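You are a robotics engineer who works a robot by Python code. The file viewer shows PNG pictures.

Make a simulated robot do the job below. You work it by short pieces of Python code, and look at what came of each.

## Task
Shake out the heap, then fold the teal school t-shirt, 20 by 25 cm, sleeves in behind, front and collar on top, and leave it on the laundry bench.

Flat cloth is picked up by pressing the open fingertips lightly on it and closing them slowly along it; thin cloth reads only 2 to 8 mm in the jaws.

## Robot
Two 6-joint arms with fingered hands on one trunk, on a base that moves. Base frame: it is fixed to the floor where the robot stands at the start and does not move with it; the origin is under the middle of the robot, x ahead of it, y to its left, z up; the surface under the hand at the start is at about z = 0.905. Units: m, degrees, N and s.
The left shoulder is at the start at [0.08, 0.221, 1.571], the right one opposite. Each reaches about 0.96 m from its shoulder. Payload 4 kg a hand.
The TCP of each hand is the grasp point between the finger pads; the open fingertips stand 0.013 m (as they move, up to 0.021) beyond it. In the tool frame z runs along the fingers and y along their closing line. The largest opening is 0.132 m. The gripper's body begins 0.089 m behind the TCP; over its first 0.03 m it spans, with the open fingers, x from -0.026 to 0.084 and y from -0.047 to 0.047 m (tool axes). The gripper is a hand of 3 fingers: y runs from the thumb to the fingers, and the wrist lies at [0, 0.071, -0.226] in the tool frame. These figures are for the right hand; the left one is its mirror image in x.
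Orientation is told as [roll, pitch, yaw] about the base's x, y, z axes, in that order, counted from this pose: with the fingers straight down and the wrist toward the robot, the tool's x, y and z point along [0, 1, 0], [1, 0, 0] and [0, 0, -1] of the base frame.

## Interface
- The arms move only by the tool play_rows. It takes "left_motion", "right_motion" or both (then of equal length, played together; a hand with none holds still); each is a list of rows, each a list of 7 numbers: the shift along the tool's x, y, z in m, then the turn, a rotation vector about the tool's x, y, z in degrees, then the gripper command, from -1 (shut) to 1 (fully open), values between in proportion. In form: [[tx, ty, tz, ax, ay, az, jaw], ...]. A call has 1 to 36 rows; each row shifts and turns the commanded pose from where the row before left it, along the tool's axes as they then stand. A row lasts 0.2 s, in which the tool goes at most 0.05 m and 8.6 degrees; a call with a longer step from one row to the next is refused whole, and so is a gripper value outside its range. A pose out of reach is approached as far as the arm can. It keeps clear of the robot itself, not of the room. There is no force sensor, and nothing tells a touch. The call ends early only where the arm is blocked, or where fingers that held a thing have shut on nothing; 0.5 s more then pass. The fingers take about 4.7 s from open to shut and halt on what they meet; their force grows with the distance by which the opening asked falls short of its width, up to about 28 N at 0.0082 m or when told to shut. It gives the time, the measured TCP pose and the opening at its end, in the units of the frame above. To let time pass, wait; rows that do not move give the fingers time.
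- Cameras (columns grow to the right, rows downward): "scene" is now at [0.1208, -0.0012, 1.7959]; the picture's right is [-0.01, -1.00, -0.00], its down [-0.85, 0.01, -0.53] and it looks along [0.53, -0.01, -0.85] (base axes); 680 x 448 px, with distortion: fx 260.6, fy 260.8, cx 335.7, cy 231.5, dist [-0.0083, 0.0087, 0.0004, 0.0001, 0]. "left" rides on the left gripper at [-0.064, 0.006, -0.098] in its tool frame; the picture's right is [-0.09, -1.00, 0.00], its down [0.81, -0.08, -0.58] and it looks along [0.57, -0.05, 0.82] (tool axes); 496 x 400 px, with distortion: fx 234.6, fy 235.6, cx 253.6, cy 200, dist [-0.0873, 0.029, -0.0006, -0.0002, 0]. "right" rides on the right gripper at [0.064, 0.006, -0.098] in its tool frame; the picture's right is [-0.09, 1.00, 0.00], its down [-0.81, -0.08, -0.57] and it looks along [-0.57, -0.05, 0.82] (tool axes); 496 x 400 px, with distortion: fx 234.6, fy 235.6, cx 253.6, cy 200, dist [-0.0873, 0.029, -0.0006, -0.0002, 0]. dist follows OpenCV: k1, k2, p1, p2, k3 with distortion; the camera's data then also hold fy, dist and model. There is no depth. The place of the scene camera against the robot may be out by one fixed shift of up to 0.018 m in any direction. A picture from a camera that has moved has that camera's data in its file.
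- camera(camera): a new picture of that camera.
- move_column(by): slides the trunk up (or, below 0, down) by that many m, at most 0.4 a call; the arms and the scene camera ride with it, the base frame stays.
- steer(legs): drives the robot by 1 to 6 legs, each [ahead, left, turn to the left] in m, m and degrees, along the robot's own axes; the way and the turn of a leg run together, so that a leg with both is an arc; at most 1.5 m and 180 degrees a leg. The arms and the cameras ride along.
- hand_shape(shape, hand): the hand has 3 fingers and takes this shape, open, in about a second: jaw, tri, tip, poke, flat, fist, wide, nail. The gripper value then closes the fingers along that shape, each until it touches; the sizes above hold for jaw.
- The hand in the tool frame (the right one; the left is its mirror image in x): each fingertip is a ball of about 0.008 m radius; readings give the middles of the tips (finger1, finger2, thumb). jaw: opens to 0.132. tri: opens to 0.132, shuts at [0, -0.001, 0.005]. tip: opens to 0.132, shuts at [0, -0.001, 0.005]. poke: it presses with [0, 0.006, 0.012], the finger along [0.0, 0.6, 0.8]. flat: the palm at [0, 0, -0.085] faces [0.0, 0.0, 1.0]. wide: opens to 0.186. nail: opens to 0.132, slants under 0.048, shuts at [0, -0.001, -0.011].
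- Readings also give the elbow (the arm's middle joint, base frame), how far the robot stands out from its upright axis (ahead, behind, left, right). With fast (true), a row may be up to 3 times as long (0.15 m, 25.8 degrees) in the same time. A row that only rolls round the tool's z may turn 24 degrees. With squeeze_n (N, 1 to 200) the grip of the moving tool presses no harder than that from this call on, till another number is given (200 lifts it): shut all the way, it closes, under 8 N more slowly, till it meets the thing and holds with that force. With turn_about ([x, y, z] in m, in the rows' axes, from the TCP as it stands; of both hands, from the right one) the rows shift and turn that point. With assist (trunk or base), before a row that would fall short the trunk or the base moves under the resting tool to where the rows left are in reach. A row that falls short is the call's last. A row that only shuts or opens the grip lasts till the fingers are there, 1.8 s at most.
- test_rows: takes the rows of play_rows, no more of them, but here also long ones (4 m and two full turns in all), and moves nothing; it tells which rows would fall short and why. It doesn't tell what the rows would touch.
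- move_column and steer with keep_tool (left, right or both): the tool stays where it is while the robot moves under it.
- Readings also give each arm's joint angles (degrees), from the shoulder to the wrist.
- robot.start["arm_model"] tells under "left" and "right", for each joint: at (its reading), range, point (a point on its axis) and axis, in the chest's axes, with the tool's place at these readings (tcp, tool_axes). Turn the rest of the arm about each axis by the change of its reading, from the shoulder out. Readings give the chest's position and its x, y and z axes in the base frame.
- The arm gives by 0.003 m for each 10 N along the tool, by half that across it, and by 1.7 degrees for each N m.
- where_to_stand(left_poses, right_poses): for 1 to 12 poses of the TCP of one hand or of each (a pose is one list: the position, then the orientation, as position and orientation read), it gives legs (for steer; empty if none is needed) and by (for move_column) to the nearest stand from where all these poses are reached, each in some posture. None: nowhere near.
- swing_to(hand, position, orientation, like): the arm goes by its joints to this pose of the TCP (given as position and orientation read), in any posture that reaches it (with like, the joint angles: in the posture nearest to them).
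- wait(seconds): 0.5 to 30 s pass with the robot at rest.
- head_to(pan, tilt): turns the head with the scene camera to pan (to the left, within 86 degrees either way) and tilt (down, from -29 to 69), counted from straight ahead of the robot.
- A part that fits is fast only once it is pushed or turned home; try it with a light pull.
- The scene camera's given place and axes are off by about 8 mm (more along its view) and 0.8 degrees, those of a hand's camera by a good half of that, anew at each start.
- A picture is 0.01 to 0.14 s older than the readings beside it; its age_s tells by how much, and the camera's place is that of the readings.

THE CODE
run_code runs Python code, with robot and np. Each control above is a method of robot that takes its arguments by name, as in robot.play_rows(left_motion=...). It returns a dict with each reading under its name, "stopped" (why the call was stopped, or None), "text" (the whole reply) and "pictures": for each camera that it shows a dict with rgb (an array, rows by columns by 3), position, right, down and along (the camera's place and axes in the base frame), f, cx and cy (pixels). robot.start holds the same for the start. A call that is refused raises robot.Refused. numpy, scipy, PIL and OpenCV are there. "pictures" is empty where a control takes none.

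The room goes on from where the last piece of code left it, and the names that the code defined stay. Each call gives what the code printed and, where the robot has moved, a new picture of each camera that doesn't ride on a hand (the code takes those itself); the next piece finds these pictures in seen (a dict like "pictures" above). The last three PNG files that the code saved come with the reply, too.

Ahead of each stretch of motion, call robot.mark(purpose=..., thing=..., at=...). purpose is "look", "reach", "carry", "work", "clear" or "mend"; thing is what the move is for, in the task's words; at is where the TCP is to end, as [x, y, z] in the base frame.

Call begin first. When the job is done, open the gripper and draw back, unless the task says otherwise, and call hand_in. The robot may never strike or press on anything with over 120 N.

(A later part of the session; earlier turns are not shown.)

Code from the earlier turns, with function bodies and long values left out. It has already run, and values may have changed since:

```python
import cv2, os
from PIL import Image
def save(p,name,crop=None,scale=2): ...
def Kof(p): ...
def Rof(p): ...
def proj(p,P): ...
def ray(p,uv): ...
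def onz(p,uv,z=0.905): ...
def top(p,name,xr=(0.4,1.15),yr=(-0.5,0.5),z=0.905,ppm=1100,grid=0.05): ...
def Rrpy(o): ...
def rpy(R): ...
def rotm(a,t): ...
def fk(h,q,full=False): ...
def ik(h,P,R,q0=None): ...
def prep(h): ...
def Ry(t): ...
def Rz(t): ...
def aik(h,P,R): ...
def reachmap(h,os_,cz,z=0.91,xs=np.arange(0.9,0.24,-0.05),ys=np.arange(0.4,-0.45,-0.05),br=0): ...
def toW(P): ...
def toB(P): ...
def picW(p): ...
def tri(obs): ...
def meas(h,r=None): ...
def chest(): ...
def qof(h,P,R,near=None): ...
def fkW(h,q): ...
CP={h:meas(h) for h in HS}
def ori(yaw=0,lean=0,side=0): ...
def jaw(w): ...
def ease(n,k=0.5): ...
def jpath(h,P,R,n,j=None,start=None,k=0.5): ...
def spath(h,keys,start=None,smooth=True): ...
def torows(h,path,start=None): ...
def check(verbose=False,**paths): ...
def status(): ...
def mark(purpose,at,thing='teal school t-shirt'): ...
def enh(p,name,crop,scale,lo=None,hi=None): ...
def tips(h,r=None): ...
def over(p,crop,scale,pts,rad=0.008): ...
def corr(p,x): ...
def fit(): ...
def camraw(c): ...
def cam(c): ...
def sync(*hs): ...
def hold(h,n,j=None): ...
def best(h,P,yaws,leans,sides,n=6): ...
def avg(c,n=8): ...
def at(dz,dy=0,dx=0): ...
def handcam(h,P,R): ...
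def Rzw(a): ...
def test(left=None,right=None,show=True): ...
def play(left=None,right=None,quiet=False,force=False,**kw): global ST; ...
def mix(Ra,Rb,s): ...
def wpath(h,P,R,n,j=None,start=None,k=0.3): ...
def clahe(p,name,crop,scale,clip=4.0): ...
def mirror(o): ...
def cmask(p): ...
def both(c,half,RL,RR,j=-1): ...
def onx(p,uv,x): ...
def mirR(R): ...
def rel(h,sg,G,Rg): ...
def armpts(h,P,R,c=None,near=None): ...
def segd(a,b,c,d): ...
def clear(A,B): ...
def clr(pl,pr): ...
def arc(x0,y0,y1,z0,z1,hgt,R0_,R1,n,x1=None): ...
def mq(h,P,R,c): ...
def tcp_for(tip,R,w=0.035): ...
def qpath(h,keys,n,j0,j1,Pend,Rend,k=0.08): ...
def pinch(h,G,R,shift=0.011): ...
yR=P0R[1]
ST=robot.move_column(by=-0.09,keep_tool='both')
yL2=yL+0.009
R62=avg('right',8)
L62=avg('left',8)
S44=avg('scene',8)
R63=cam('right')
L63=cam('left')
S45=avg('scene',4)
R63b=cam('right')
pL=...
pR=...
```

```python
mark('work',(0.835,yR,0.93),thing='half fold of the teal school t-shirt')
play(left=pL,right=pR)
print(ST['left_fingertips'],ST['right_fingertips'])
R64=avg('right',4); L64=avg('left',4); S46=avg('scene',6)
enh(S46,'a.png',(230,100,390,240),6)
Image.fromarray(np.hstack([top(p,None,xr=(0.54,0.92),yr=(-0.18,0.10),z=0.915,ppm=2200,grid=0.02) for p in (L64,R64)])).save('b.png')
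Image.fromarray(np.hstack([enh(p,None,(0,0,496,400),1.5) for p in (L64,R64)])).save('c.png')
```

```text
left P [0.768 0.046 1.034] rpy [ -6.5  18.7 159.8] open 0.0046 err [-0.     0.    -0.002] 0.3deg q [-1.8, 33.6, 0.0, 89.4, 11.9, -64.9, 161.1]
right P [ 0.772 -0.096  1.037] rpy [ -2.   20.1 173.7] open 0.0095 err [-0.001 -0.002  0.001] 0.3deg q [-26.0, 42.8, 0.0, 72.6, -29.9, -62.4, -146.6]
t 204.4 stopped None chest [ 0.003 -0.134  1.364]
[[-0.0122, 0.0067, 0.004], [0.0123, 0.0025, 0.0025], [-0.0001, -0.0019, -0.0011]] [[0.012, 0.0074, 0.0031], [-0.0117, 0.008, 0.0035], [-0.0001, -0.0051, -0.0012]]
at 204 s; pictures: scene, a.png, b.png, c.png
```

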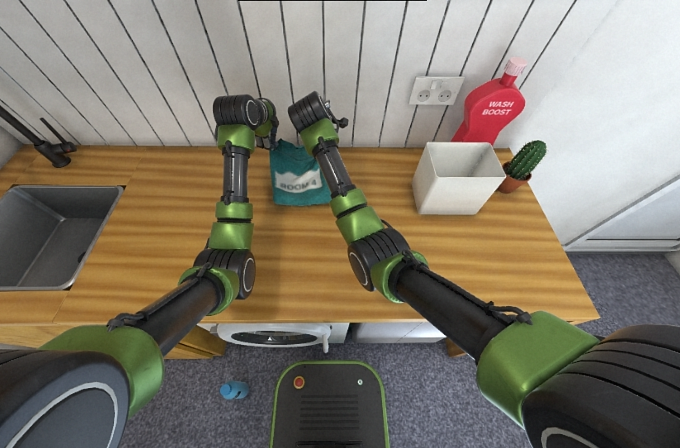

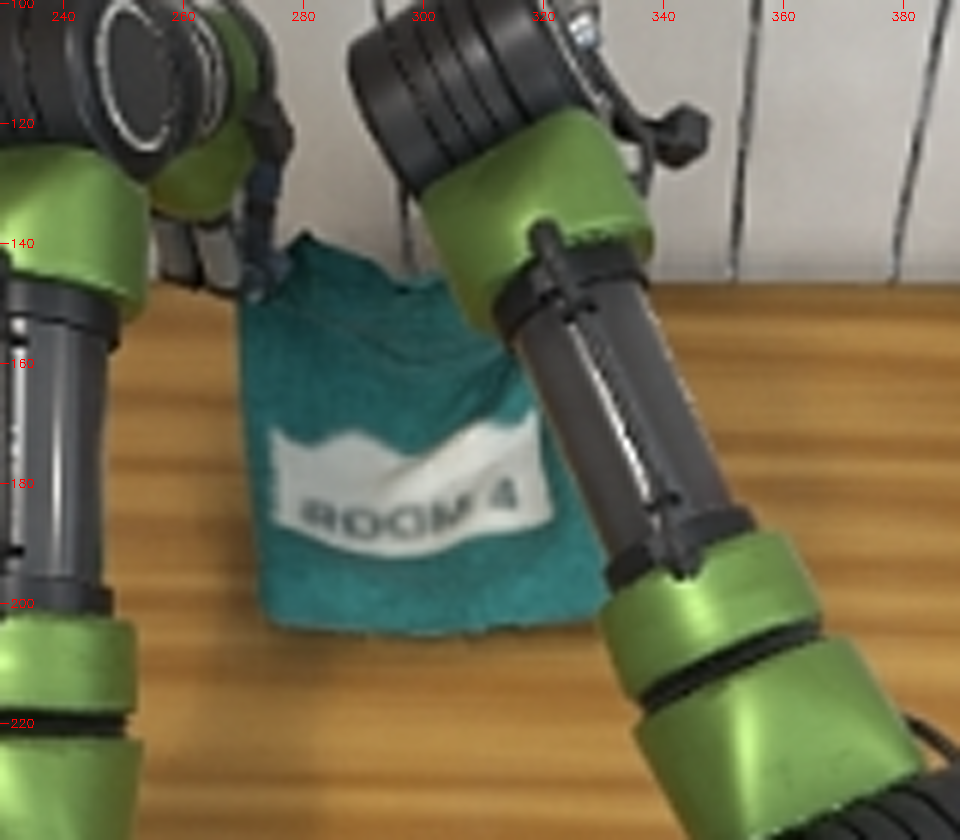

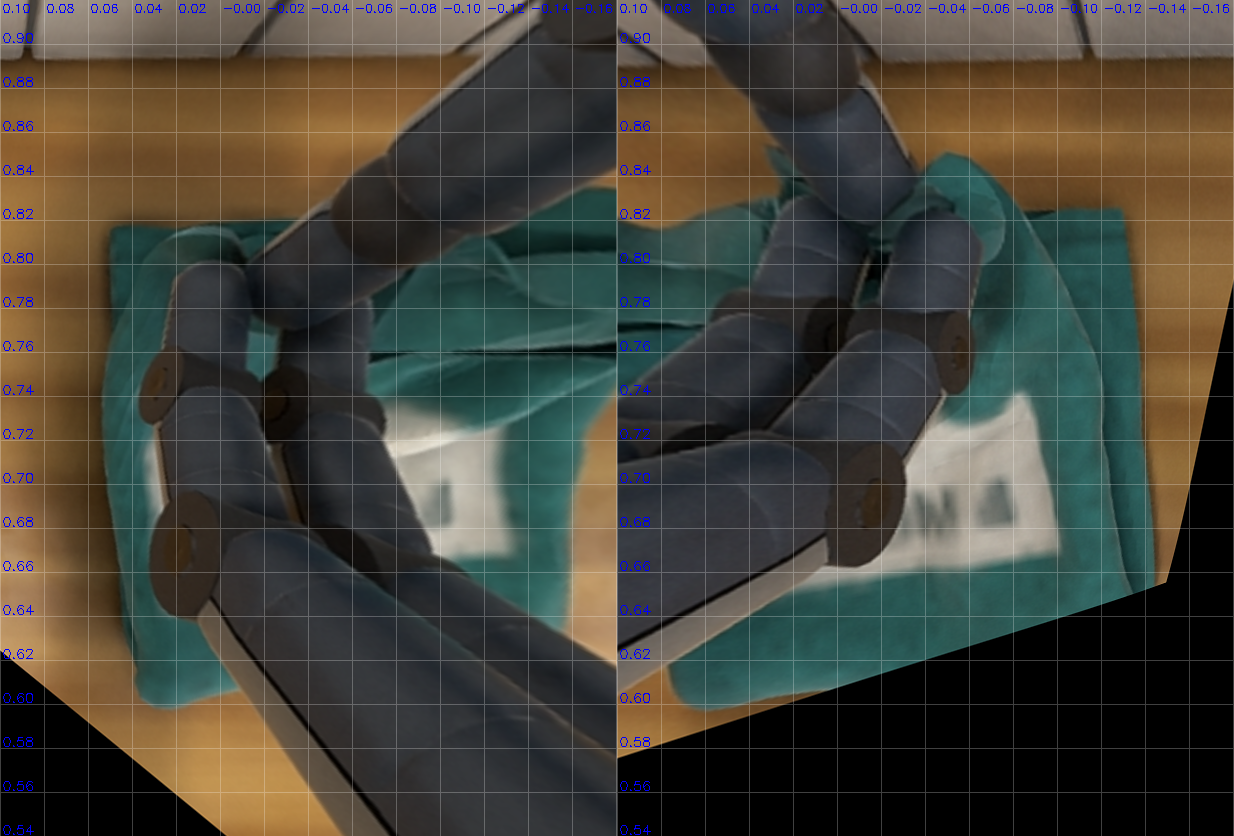

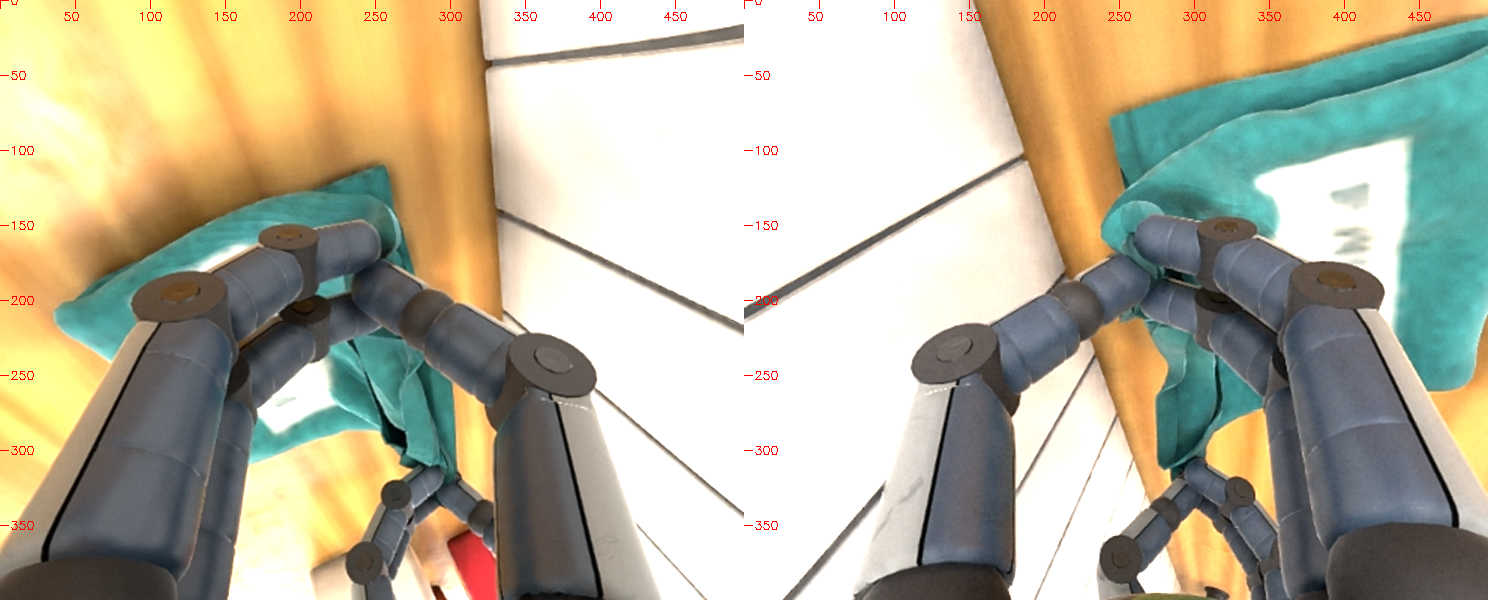

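```python
print('fold scene',onz(S46,[(276,203.5),(300,205),(328,203)],0.915))
pL=spath('left',[(3,(0.799,yL2,0.995),ori(163,20,0),-1),(3,(0.820,yL2,0.958),ori(165,20,0),-1),(3,(0.829,yL2,0.934),ori(166,20,0),-1)])
pR=spath('right',[(3,(0.804,yR+0.012,0.995),ori(-187,20,0),-1),(3,(0.825,yR+0.001,0.958),ori(-188,20,0),-1),(3,(0.834,yR-0.002,0.934),ori(-188,20,0),-1)])
check(left=pL,right=pR); clr(pL,pR)
play(left=pL,right=pR)
print(ST['left_fingertips'],ST['right_fingertips']); print(tips('left'),tips('right'))
R65=avg('right',4); L65=avg('left',4); S47=avg('scene',8)
a=top(S47,None,xr=(0.54,0.92),yr=(-0.22,0.16),z=0.92,ppm=2200,grid=0.02)
Image.fromarray(np.clip(a.astype(float)*1.3,0,255).astype(np.uint8)).save('a.png')
Image.fromarray(np.hstack([top(p,None,xr=(0.62,0.92),yr=(-0.17,0.09),z=0.918,ppm=2400,grid=0.02) for p in (L65,R65)])).save('b.png')
Image.fromarray(np.hstack([enh(p,None,(0,0,496,400),1.5) for p in (L65,R65)])).save('c.png')
```

```text
fold scene [[ 0.623  0.037  0.915]
 [ 0.618 -0.039  0.915]
 [ 0.627 -0.128  0.915]]
left n 9 step 0.018 turn 0.7 dq 5 zmin 0.934 margins [11, 10, 10, 10, 10, 10, 10, 10, 9] q end [ -2.  39.   0.  61.  11. -41. 162.]
right n 9 step 0.019 turn 0.3 dq 6 zmin 0.934 margins [27, 29, 30, 32, 34, 33, 30, 27, 24] q end [ -22.   52.    0.   37.  -39.  -39. -130.]
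clear [0.044, 0.048, 0.052, 0.056, 0.06, 0.062, 0.064, 0.065, 0.065]
left P [0.829 0.046 0.933] rpy [ -4.8  19.2 165.2] open 0.0046 err [-0.001  0.    -0.001] 0.3deg q [-2.2, 38.6, 0.0, 62.9, 10.6, -42.7, 162.5]
right P [ 0.834 -0.122  0.936] rpy [ -3.   20.1 171.2] open 0.0095 err [-0.    -0.001  0.002] 0.4deg q [-21.8, 50.0, 0.0, 42.1, -38.0, -41.4, -131.6]
t 206.7 stopped None chest [ 0.003 -0.134  1.364]
[[-0.0122, 0.0067, 0.004], [0.0123, 0.0025, 0.0025], [-0.0001, -0.0019, -0.0011]] [[0.012, 0.0074, 0.0031], [-0.0117, 0.008, 0.0035], [-0.0001, -0.0051, -0.0012]]
[[0.826 0.059 0.928]
 [0.824 0.035 0.929]
 [0.83  0.046 0.935]] [[ 0.826 -0.133  0.93 ]
 [ 0.829 -0.109  0.93 ]
 [ 0.838 -0.122  0.938]]
at 207 s; pictures: scene, a.png, b.png, c.png
```

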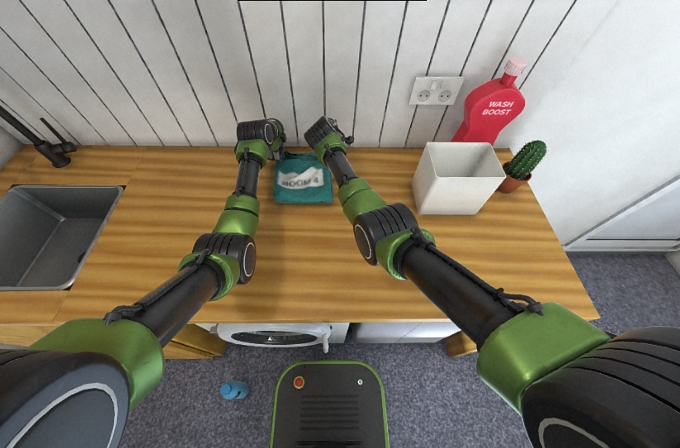

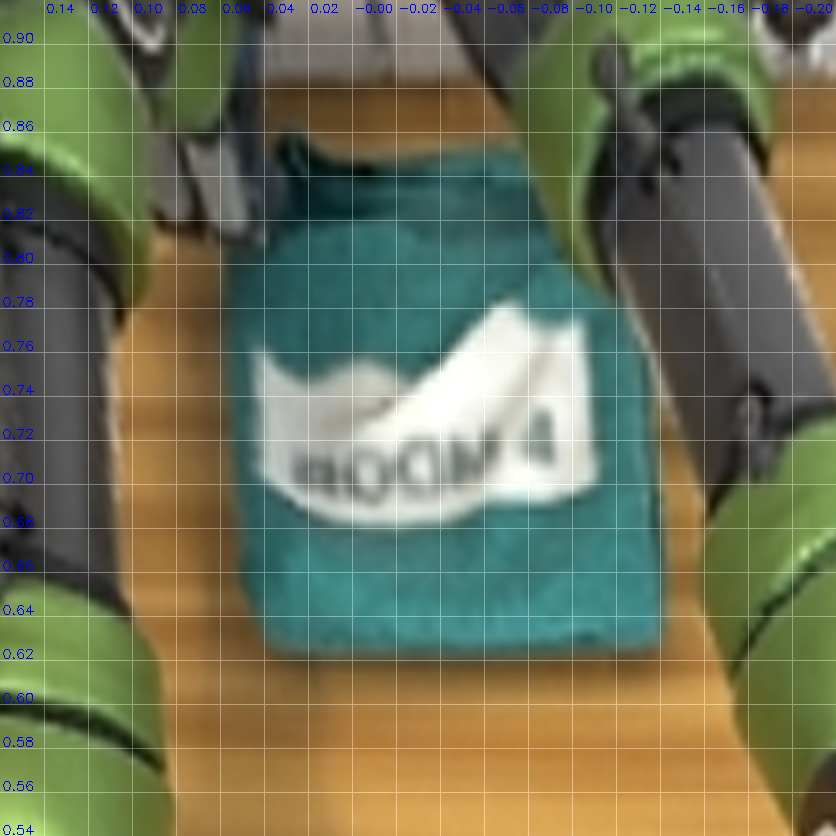

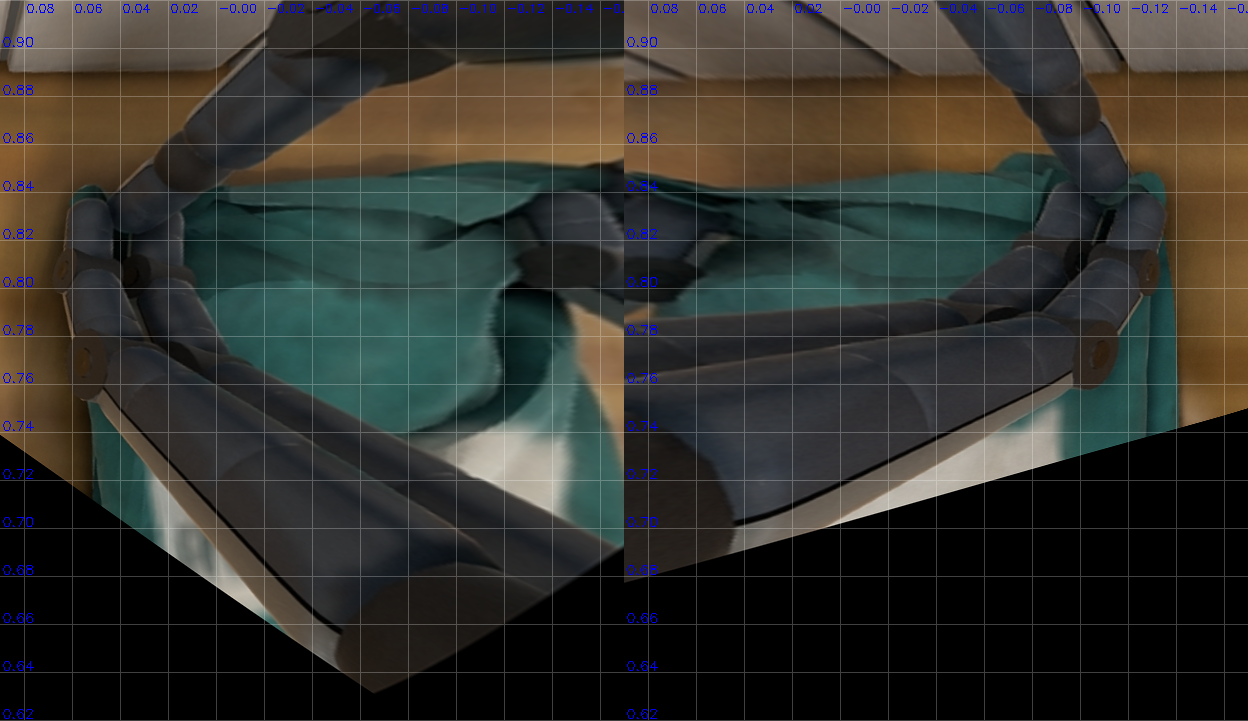

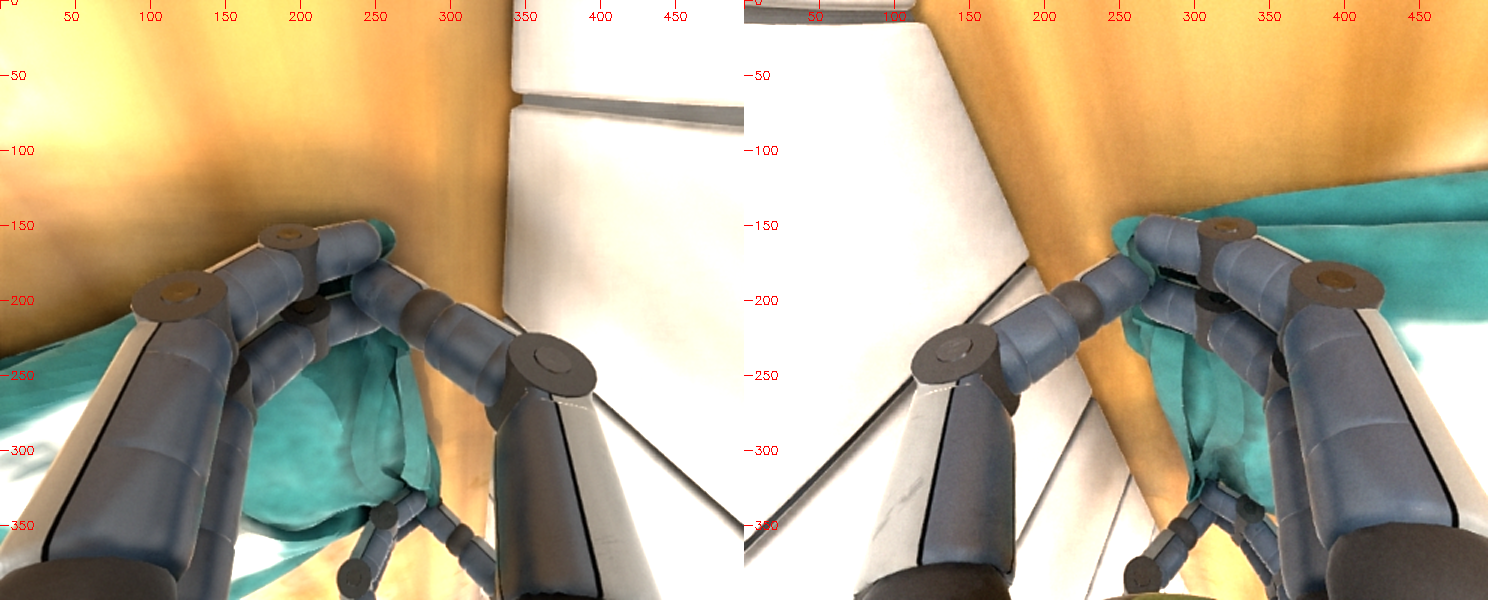

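```python
def rel(h,P,yaw,dy):
    P=np.array(P); R1=ori(yaw,22,0)
    a=spath(h,[(2,P,R1,-1)])
    a+=spath(h,[(5,P+[0.009,dy,0.0],R1,jaw(0.020)),(1,P+[0.009,dy,0.001],R1,jaw(0.020)),(3,P+[0.004,dy,0.035],R1,jaw(0.024))],start=a[-1],smooth=False)
    return a
pL=rel('left',(0.835,yL2+0.001,0.927),166,0.002); pR=rel('right',(0.838,yR-0.003,0.928),-188,-0.002)
check(left=pL,right=pR)
mark('clear',pR[-1][0])
play(left=pL,right=pR)
R66=avg('right',4); L66=avg('left',4); S48=avg('scene',8)
a=top(S48,None,xr=(0.54,0.92),yr=(-0.22,0.16),z=0.92,ppm=2200,grid=0.02)
Image.fromarray(np.clip(a.astype(float)*1.3,0,255).astype(np.uint8)).save('a.png')
Image.fromarray(np.hstack([top(p,None,xr=(0.62,0.92),yr=(-0.17,0.09),z=0.915,ppm=2400,grid=0.02) for p in (L66,R66)])).save('b.png')
Image.fromarray(np.hstack([enh(p,None,(0,0,496,400),1.5) for p in (L66,R66)])).save('c.png')
```

```text
left n 11 step 0.011 turn 1.0 dq 3 zmin 0.927 margins [10, 11, 11, 11, 11, 11, 12, 11, 11, 10, 10] q end [ -2.  41.   0.  63.  11. -42. 162.]
right n 11 step 0.011 turn 1.0 dq 5 zmin 0.928 margins [24, 23, 22, 21, 19, 18, 17, 17, 22, 26, 29] q end [ -21.   51.    0.   42.  -38.  -41. -133.]
left P [0.839 0.049 0.961] rpy [ -5.2  21.  165. ] open 0.0238 err [-0.     0.    -0.001] 0.5deg q [-1.9, 39.8, 0.0, 64.6, 10.9, -43.8, 162.3]
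right P [ 0.841 -0.125  0.964] rpy [ -3.3  21.9 171.1] open 0.0236 err [-0.001 -0.002  0.001] 0.3deg q [-21.5, 49.7, 0.0, 46.5, -36.7, -43.2, -134.2]
t 209.8 stopped None chest [ 0.003 -0.134  1.364]
at 210 s; pictures: scene, a.png, b.png, c.png
```

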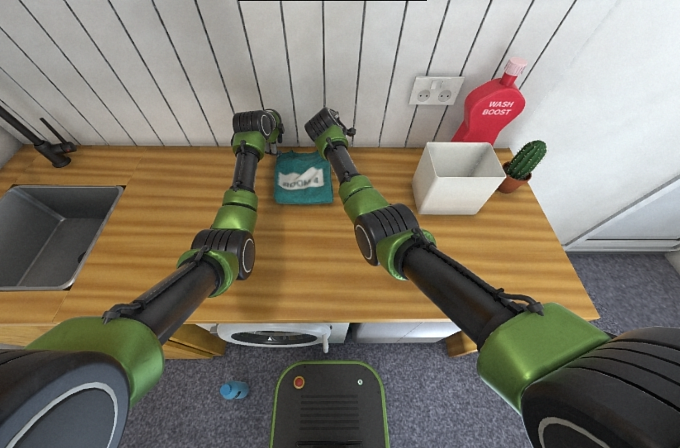

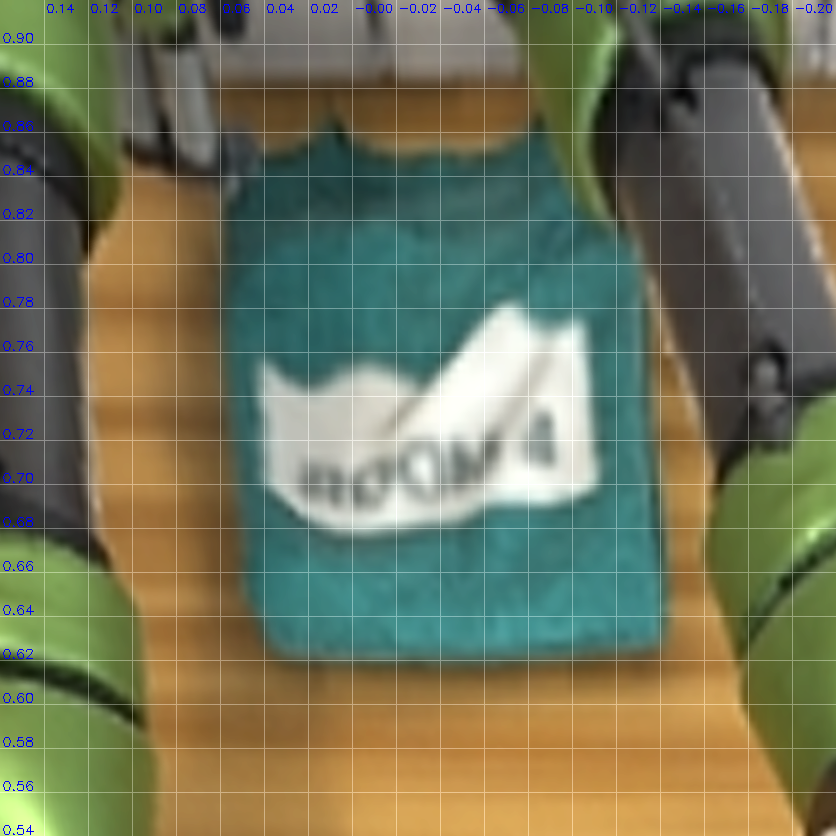

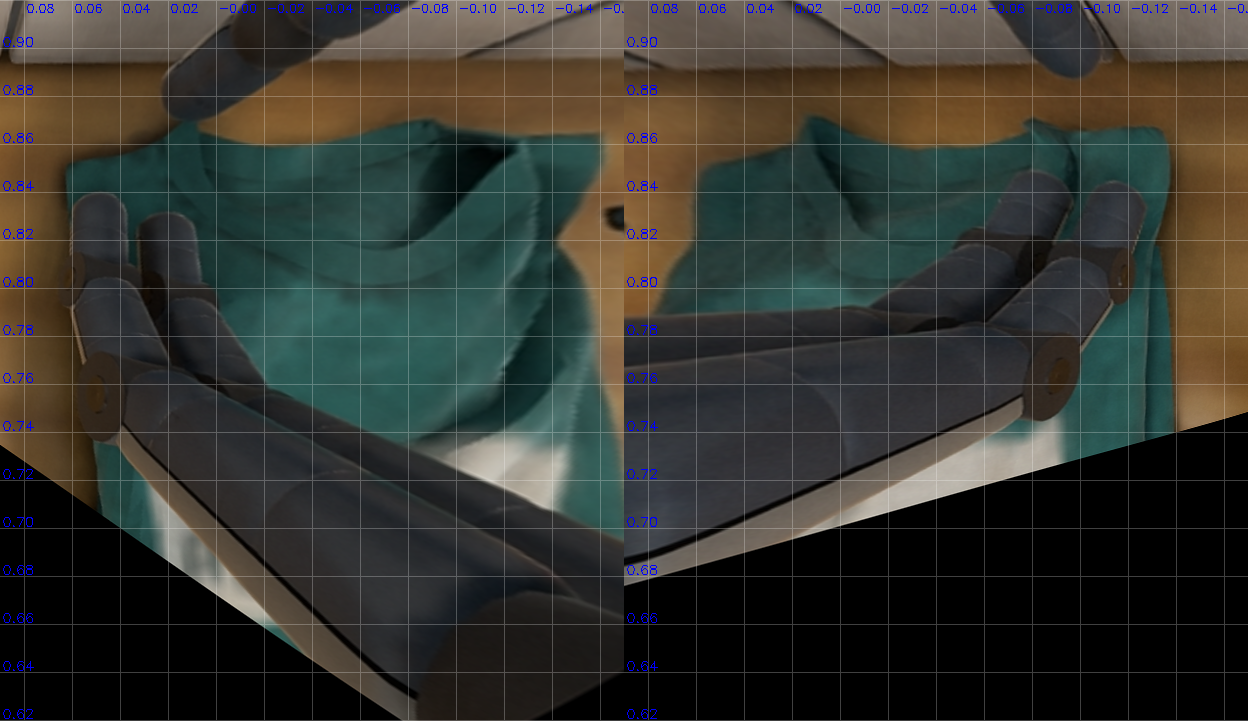

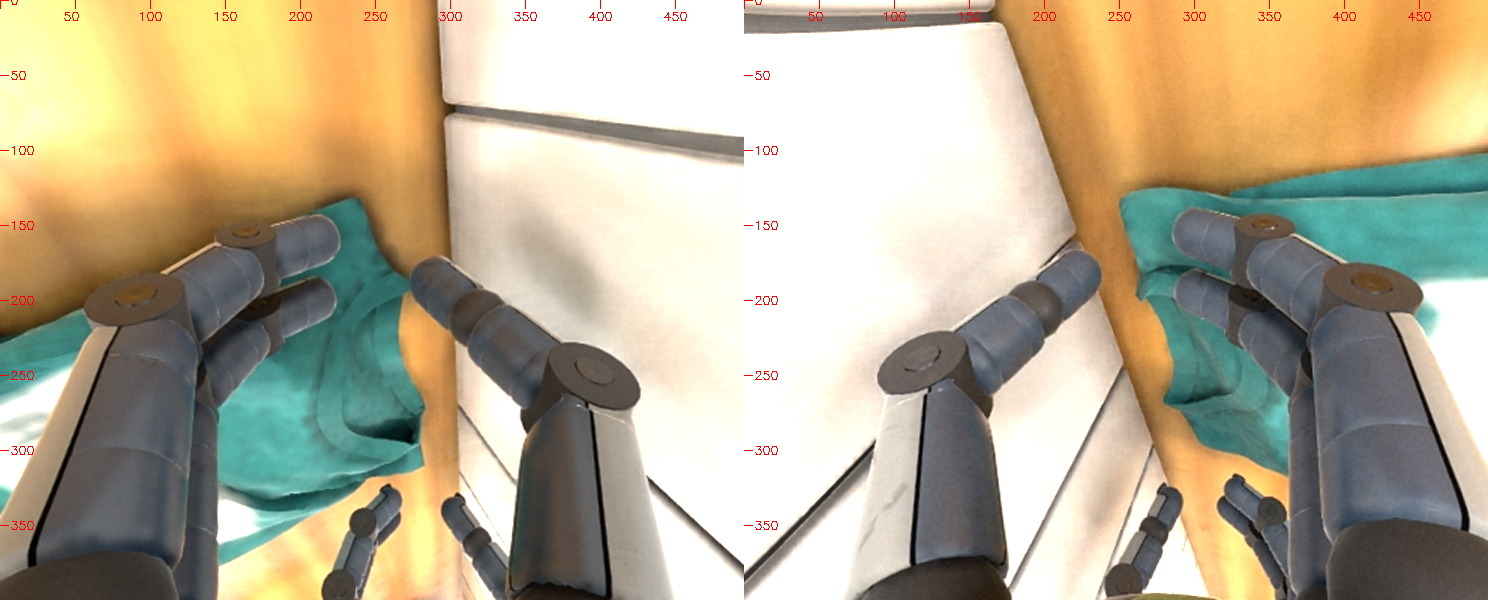

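```python
pL=spath('left',[(3,(0.805,0.065,1.00),ori(163,22,0),jaw(0.038)),(6,(0.71,0.125,1.05),ori(160,20,0),jaw(0.07))])
pR=spath('right',[(3,(0.807,-0.141,1.00),ori(-188,22,0),jaw(0.038)),(6,(0.71,-0.205,1.05),ori(-188,20,0),jaw(0.07))])
check(left=pL,right=pR)
mark('clear',pR[-1][0])
play(left=pL,right=pR)
R67=avg('right',8); L67=avg('left',8); S49=avg('scene',10)
a=top(S49,None,xr=(0.54,0.92),yr=(-0.22,0.16),z=0.92,ppm=2200,grid=0.02)
Image.fromarray(np.clip(a.astype(float)*1.3,0,255).astype(np.uint8)).save('a.png')
Image.fromarray(np.hstack([top(p,None,xr=(0.58,0.92),yr=(-0.17,0.09),z=0.918,ppm=2400,grid=0.02) for p in (L67,R67)])).save('b.png')
Image.fromarray(np.hstack([enh(p,None,(60,40,440,330),2.2) for p in (L67,R67)])).save('c.png')
```

```text
left n 9 step 0.023 turn 1.0 dq 5 zmin 0.976 margins [11, 12, 13, 13, 14, 15, 15, 16, 17] q end [  7.  28.   0. 102.  20. -73. 154.]
right n 9 step 0.024 turn 0.3 dq 7 zmin 0.976 margins [34, 31, 28, 25, 23, 21, 19, 16, 15] q end [ -18.   30.    0.   98.  -22.  -71. -157.]
left P [0.71  0.125 1.048] rpy [ -7.1  18.7 158.7] open 0.0694 err [-0.001  0.    -0.002] 0.1deg q [7.3, 27.4, 0.0, 102.7, 19.8, -73.8, 154.5]
right P [ 0.709 -0.206  1.05 ] rpy [ -3.2  20.  171.2] open 0.0696 err [-0.001 -0.001  0.001] 0.4deg q [-18.1, 29.5, 0.0, 99.1, -21.9, -72.0, -156.9]
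t 212.1 stopped None chest [ 0.002 -0.135  1.364]
at 212 s; pictures: scene, a.png, b.png, c.png
```

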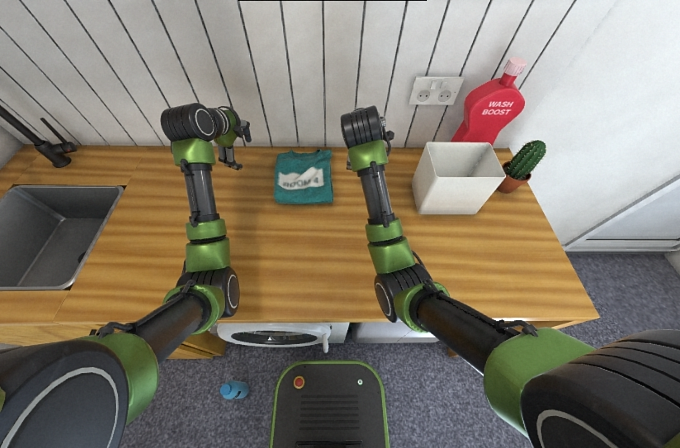

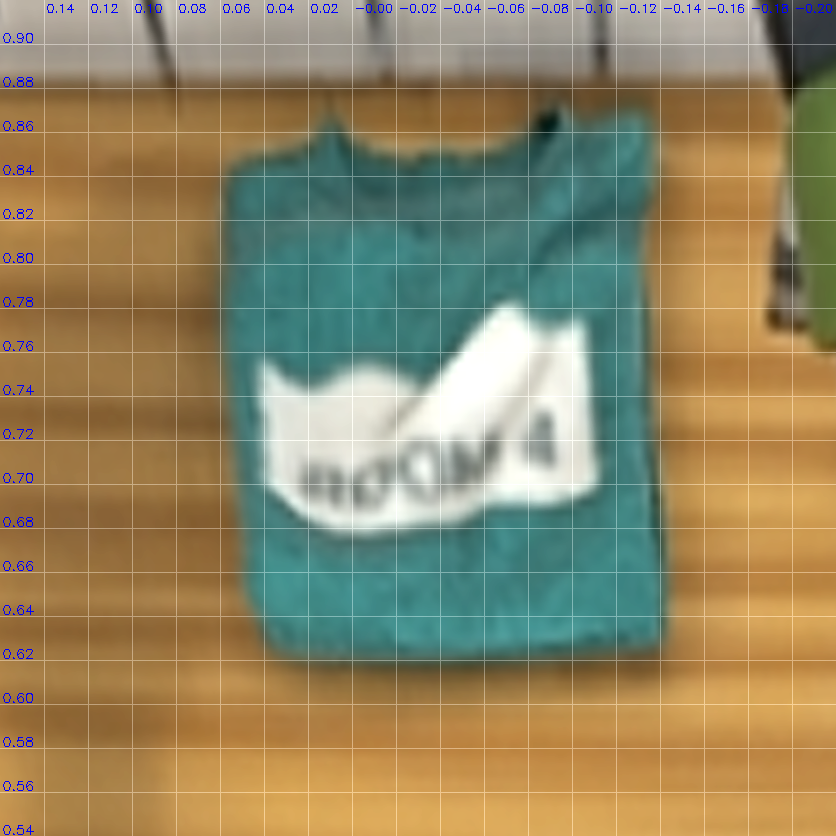

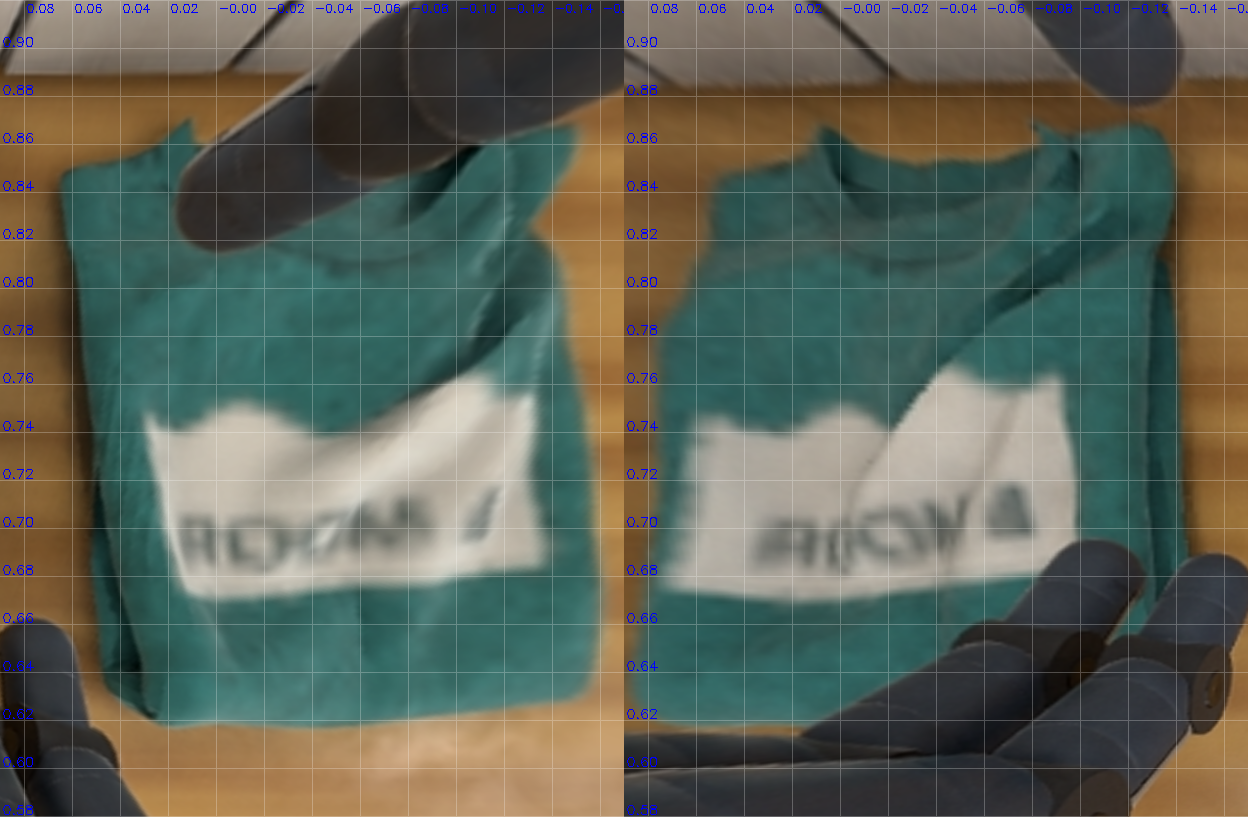

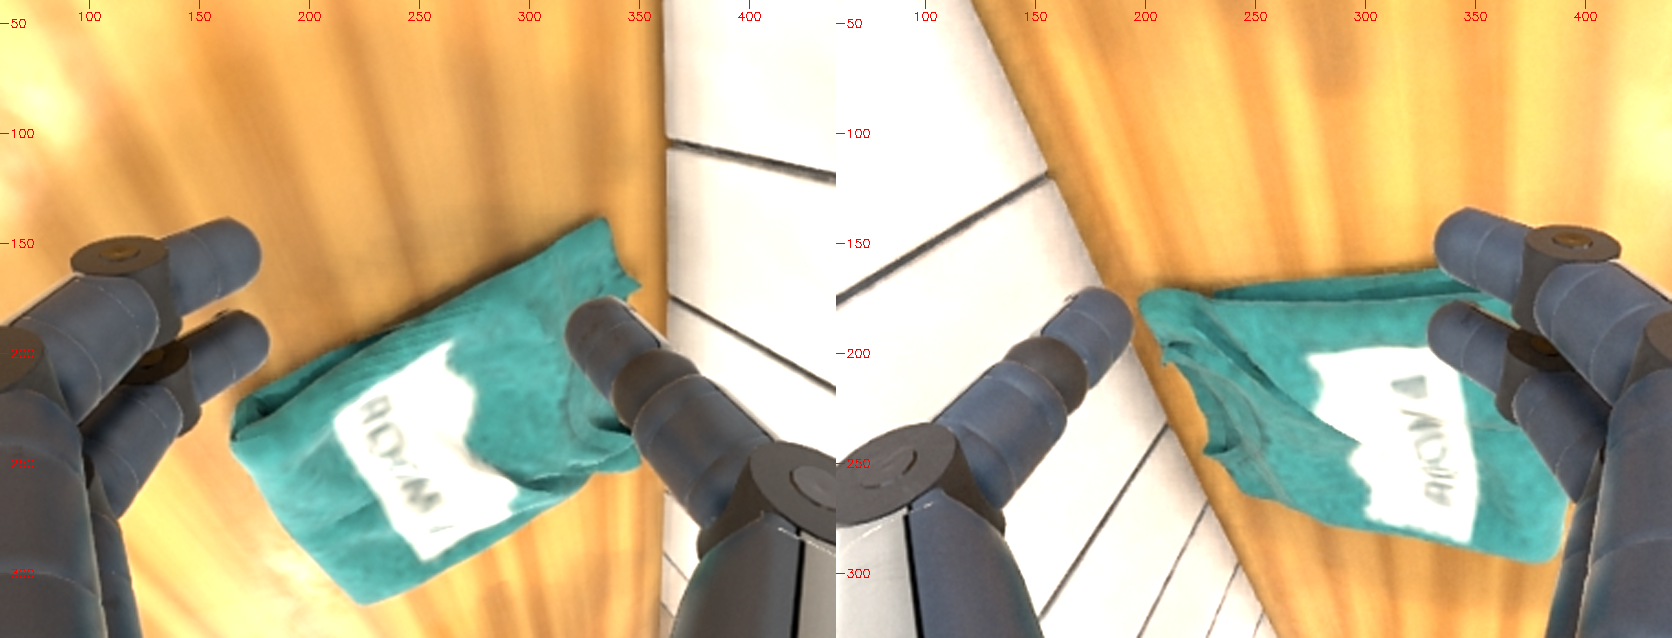

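```python
L67=avg('left',14); R67=avg('right',14); S49=avg('scene',14)
def raw(p,name,crop,scale):
    a=p['rgb'][crop[1]:crop[3],crop[0]:crop[2]]
    a=cv2.resize(a,None,fx=scale,fy=scale,interpolation=cv2.INTER_CUBIC).astype(np.float32)
    a=np.ascontiguousarray((255*(np.clip(a/ a.max(),0,1))**0.75).astype(np.uint8))
    for x in range(-(-crop[0]//10)*10,crop[2],10):
        c=int((x-crop[0]+0.5)*scale); cv2.line(a,(c,0),(c,8),(255,0,0),1)
        if x%20==0: cv2.putText(a,str(x),(c-12,20),0,0.4,(255,0,0),1)
    for y in range(-(-crop[1]//10)*10,crop[3],10):
        c=int((y-crop[1]+0.5)*scale); cv2.line(a,(0,c),(8,c),(255,0,0),1)
        if y%20==0: cv2.putText(a,str(y),(10,c+4),0,0.4,(255,0,0),1)
    Image.fromarray(a).save(name)
raw(L67,'a.png',(155,130,365,325),5); raw(R67,'b.png',(190,150,400,305),5); raw(S49,'c.png',(260,140,350,215),10)
print(L67['position'],R67['position'],S49['position'])
```

```text
[0.694 0.185 1.145] [ 0.665 -0.267  1.14 ] [ 0.116 -0.138  1.578]
at 212 s; pictures: a.png, b.png, c.png
```

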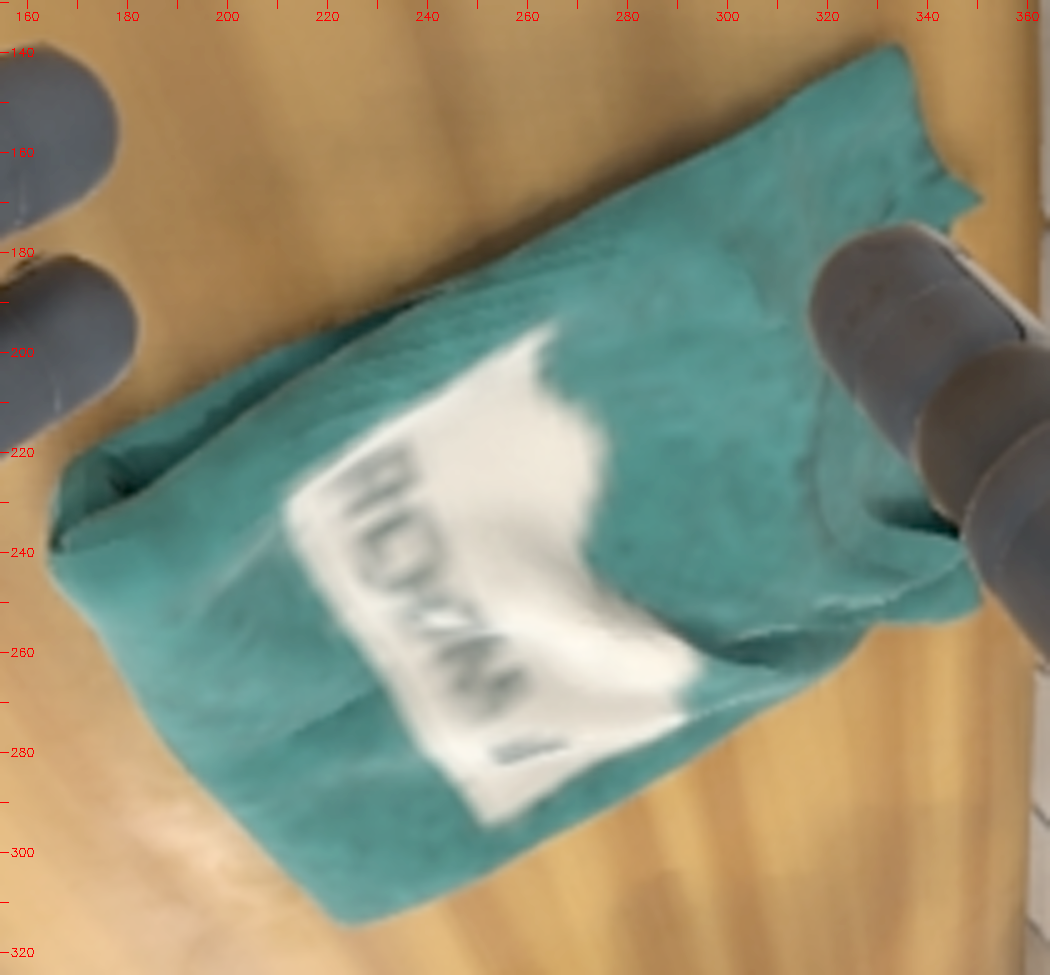

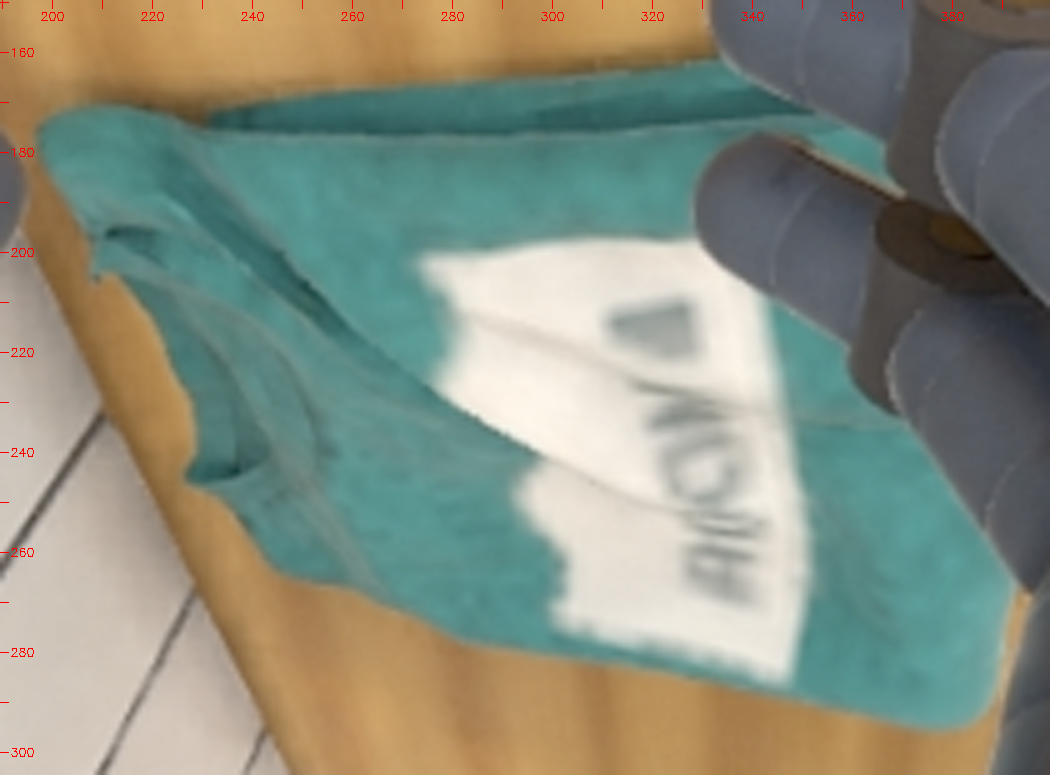

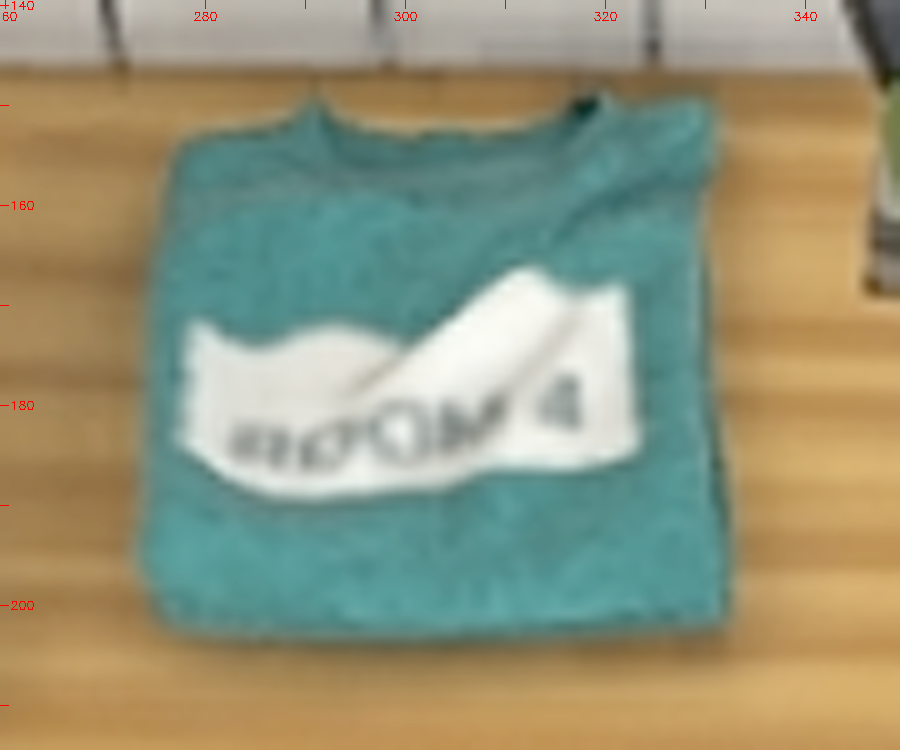

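```python
pts={'print TL':[(L67,(266,194)),(R67,(300,275)),(S49,(278.5,171.5))],
'print BL':[(L67,(211,231)),(R67,(347,286)),(S49,(277.5,184))],
'print peak':[(L67,(296,263)),(R67,(275,227)),(S49,(312,166.5))],
'print TR':[(L67,(292,272)),(R67,(272.5,201)),(S49,(322,168.3))],
'print BR':[(L67,(252,295)),(S49,(323.3,184.5))],
'hump1':[(L67,(275,217)),(R67,(292,248)),(S49,(293,172))],
'R':[(L67,(230,226)),(R67,(334,265)),(S49,(285.5,184))],
'4':[(L67,(259,279)),(R67,(321,215)),(S49,(316,180))],
'collar L':[(L67,(351,170)),(R67,(226,245)),(S49,(291,149))],
'corner L':[(L67,(334,139)),(R67,(245,264)),(S49,(277,154))],
'corner R':[(L67,(351,250)),(R67,(198,174)),(S49,(331,149.5))],
'fold L':[(L67,(164,242)),(S49,(277,202.5))],
'fold R':[(L67,(223,315)),(S49,(332,202))]}
for k,o in pts.items(): print(k,*tri(o))
# visual hull height: highest z whose point lies inside all three silhouettes
def sil(p):
    a=p['rgb'].astype(float); m=(a[...,1]>a[...,0]*1.08)|((a[...,2]>a[...,0]*0.78))
    return m
xs=np.arange(0.60,0.885,0.005); ys=np.arange(0.08,-0.16,-0.005)
def teal(p):
    a=p['rgb'].astype(float); m=((a[...,1]>a[...,0]*1.2)&(a[...,1]>a[...,2]*0.95)).astype(np.uint8)
    n,l,st,_=cv2.connectedComponentsWithStats(m); m=(l==1+np.argmax(st[1:,4])).astype(np.uint8)
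    c,_=cv2.findContours(m,cv2.RETR_EXTERNAL,cv2.CHAIN_APPROX_NONE); return max(c,key=len)[:,0].astype(float)
c=teal(S49)
for z in (0.912,0.92):
    X=onz(S49,c,z)[:,:2].astype(np.float32); r=cv2.minAreaRect(X); print(z,'rect',np.round(r[0],3),np.round(r[1],3),round(r[2],1),'fill',round(cv2.contourArea(X)/(r[1][0]*r[1][1]),3))
```

```text
print TL [0.744 0.04  0.933] [0.0015, 0.0016, 0.0002]
print BL [0.675 0.032 0.946] [0.0003, 0.0017, 0.0019]
print peak [ 0.757 -0.074  0.946] [0.001, 0.0005, 0.0014]
print TR [ 0.755 -0.106  0.936] [0.0034, 0.0019, 0.0017]
print BR [ 0.685 -0.112  0.936] [0.0003, 0.0003]
hump1 [ 0.752 -0.007  0.921] [0.0003, 0.0011, 0.0013]
R [0.694 0.013 0.926] [0.0012, 0.0017, 0.0008]
4 [ 0.703 -0.087  0.936] [0.0009, 0.0007, 0.0013]
collar L [0.872 0.01  0.916] [0.0004, 0.0016, 0.0015]
corner L [0.851 0.06  0.912] [0.0005, 0.0006, 0.0001]
corner R [ 0.862 -0.137  0.924] [0.0016, 0.0032, 0.0017]
fold L [0.62  0.031 0.926] [0.0016, 0.0016]
fold R [ 0.629 -0.142  0.922] [0.0032, 0.0032]
0.912 rect [ 0.17  -0.605] [0.132 0.294] 34.7 fill 0.546
0.92 rect [ 0.17 -0.6 ] [0.13 0.29] 34.7 fill 0.546
at 212 s; pictures: none, as the robot has not moved
```

```python
w=0.04
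Rl=ori(96,0,-17); Rr=ori(-206,0,11)
A_l=tcp_for((0.677,0.030,0.957),Rl,w); B_l=tcp_for((0.677,0.038,0.926),Rl,w); C_l=tcp_for((0.677,0.044,0.925),Rl,w)
A_r=np.array([0.748,-0.072,0.963]); B_r=np.array([0.748,-0.078,0.9355]); C_r=np.array([0.749,-0.086,0.9345])
def tipsat(P,R,w): return np.array([P+R@np.array(t) for t in ((0.012,w/2+0.008,0.005),(-0.012,w/2+0.008,0.005),(0,-w/2-0.009,0.004))])
print(tipsat(B_l,Rl,w),tipsat(B_r,Rr,w))
inL=spath('left',[(6,(0.69,0.05,1.005),mix(CP['left'][1],Rl,0.65),jaw(w+0.008)),(4,A_l,Rl,jaw(w))])
inR=spath('right',[(6,(0.735,-0.11,1.005),mix(CP['right'][1],Rr,0.65),jaw(w+0.008)),(4,A_r,Rr,jaw(w))])
prL=spath('left',[(4,B_l,None,None),(2,C_l,None,None),(2,C_l,None,None)],start=inL[-1])
prR=spath('right',[(4,B_r,None,None),(2,C_r,None,None),(2,C_r,None,None)],start=inR[-1])
check(left=inL+prL,right=inR+prR); clr(inL+prL,inR+prR); t=test(left=inL+prL,right=inR+prR)
```

```text
[[ 0.665  0.037  0.926]
 [ 0.689  0.039  0.926]
 [ 0.683 -0.016  0.944]] [[ 0.718 -0.076  0.931]
 [ 0.728 -0.054  0.935]
 [ 0.774 -0.09   0.929]]
left n 18 step 0.015 turn 7.1 dq 7 zmin 0.938 margins [23, 28, 33, 31, 28, 25, 22, 20, 17, 14, 15, 16, 16, 16, 16, 16, 16, 16] q end [  6.  38.   0.  66.  58. -99. 103.]
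right n 18 step 0.021 turn 3.3 dq 6 zmin 0.934 margins [18, 22, 26, 29, 32, 36, 39, 41, 40, 34, 32, 31, 31, 31, 31, 32, 32, 32] q end [ -23.   51.    0.   45.  -22.  -67. -124.]
clear [0.204, 0.181, 0.159, 0.133, 0.108, 0.086, 0.066, 0.049, 0.034, 0.023, 0.024, 0.027, 0.03, 0.034, 0.04, 0.046, 0.046, 0.046]
every row is in reach
left fingertips at the last pose, as now bent (base frame): [[0.94, -0.102, 0.919], [0.916, -0.099, 0.92], [0.918, -0.182, 0.946]]
right fingertips at the last pose, as now bent (base frame): [[0.927, -0.24, 0.932], [0.942, -0.221, 0.937], [1.002, -0.285, 0.929]]
at 212 s; pictures: scene
```

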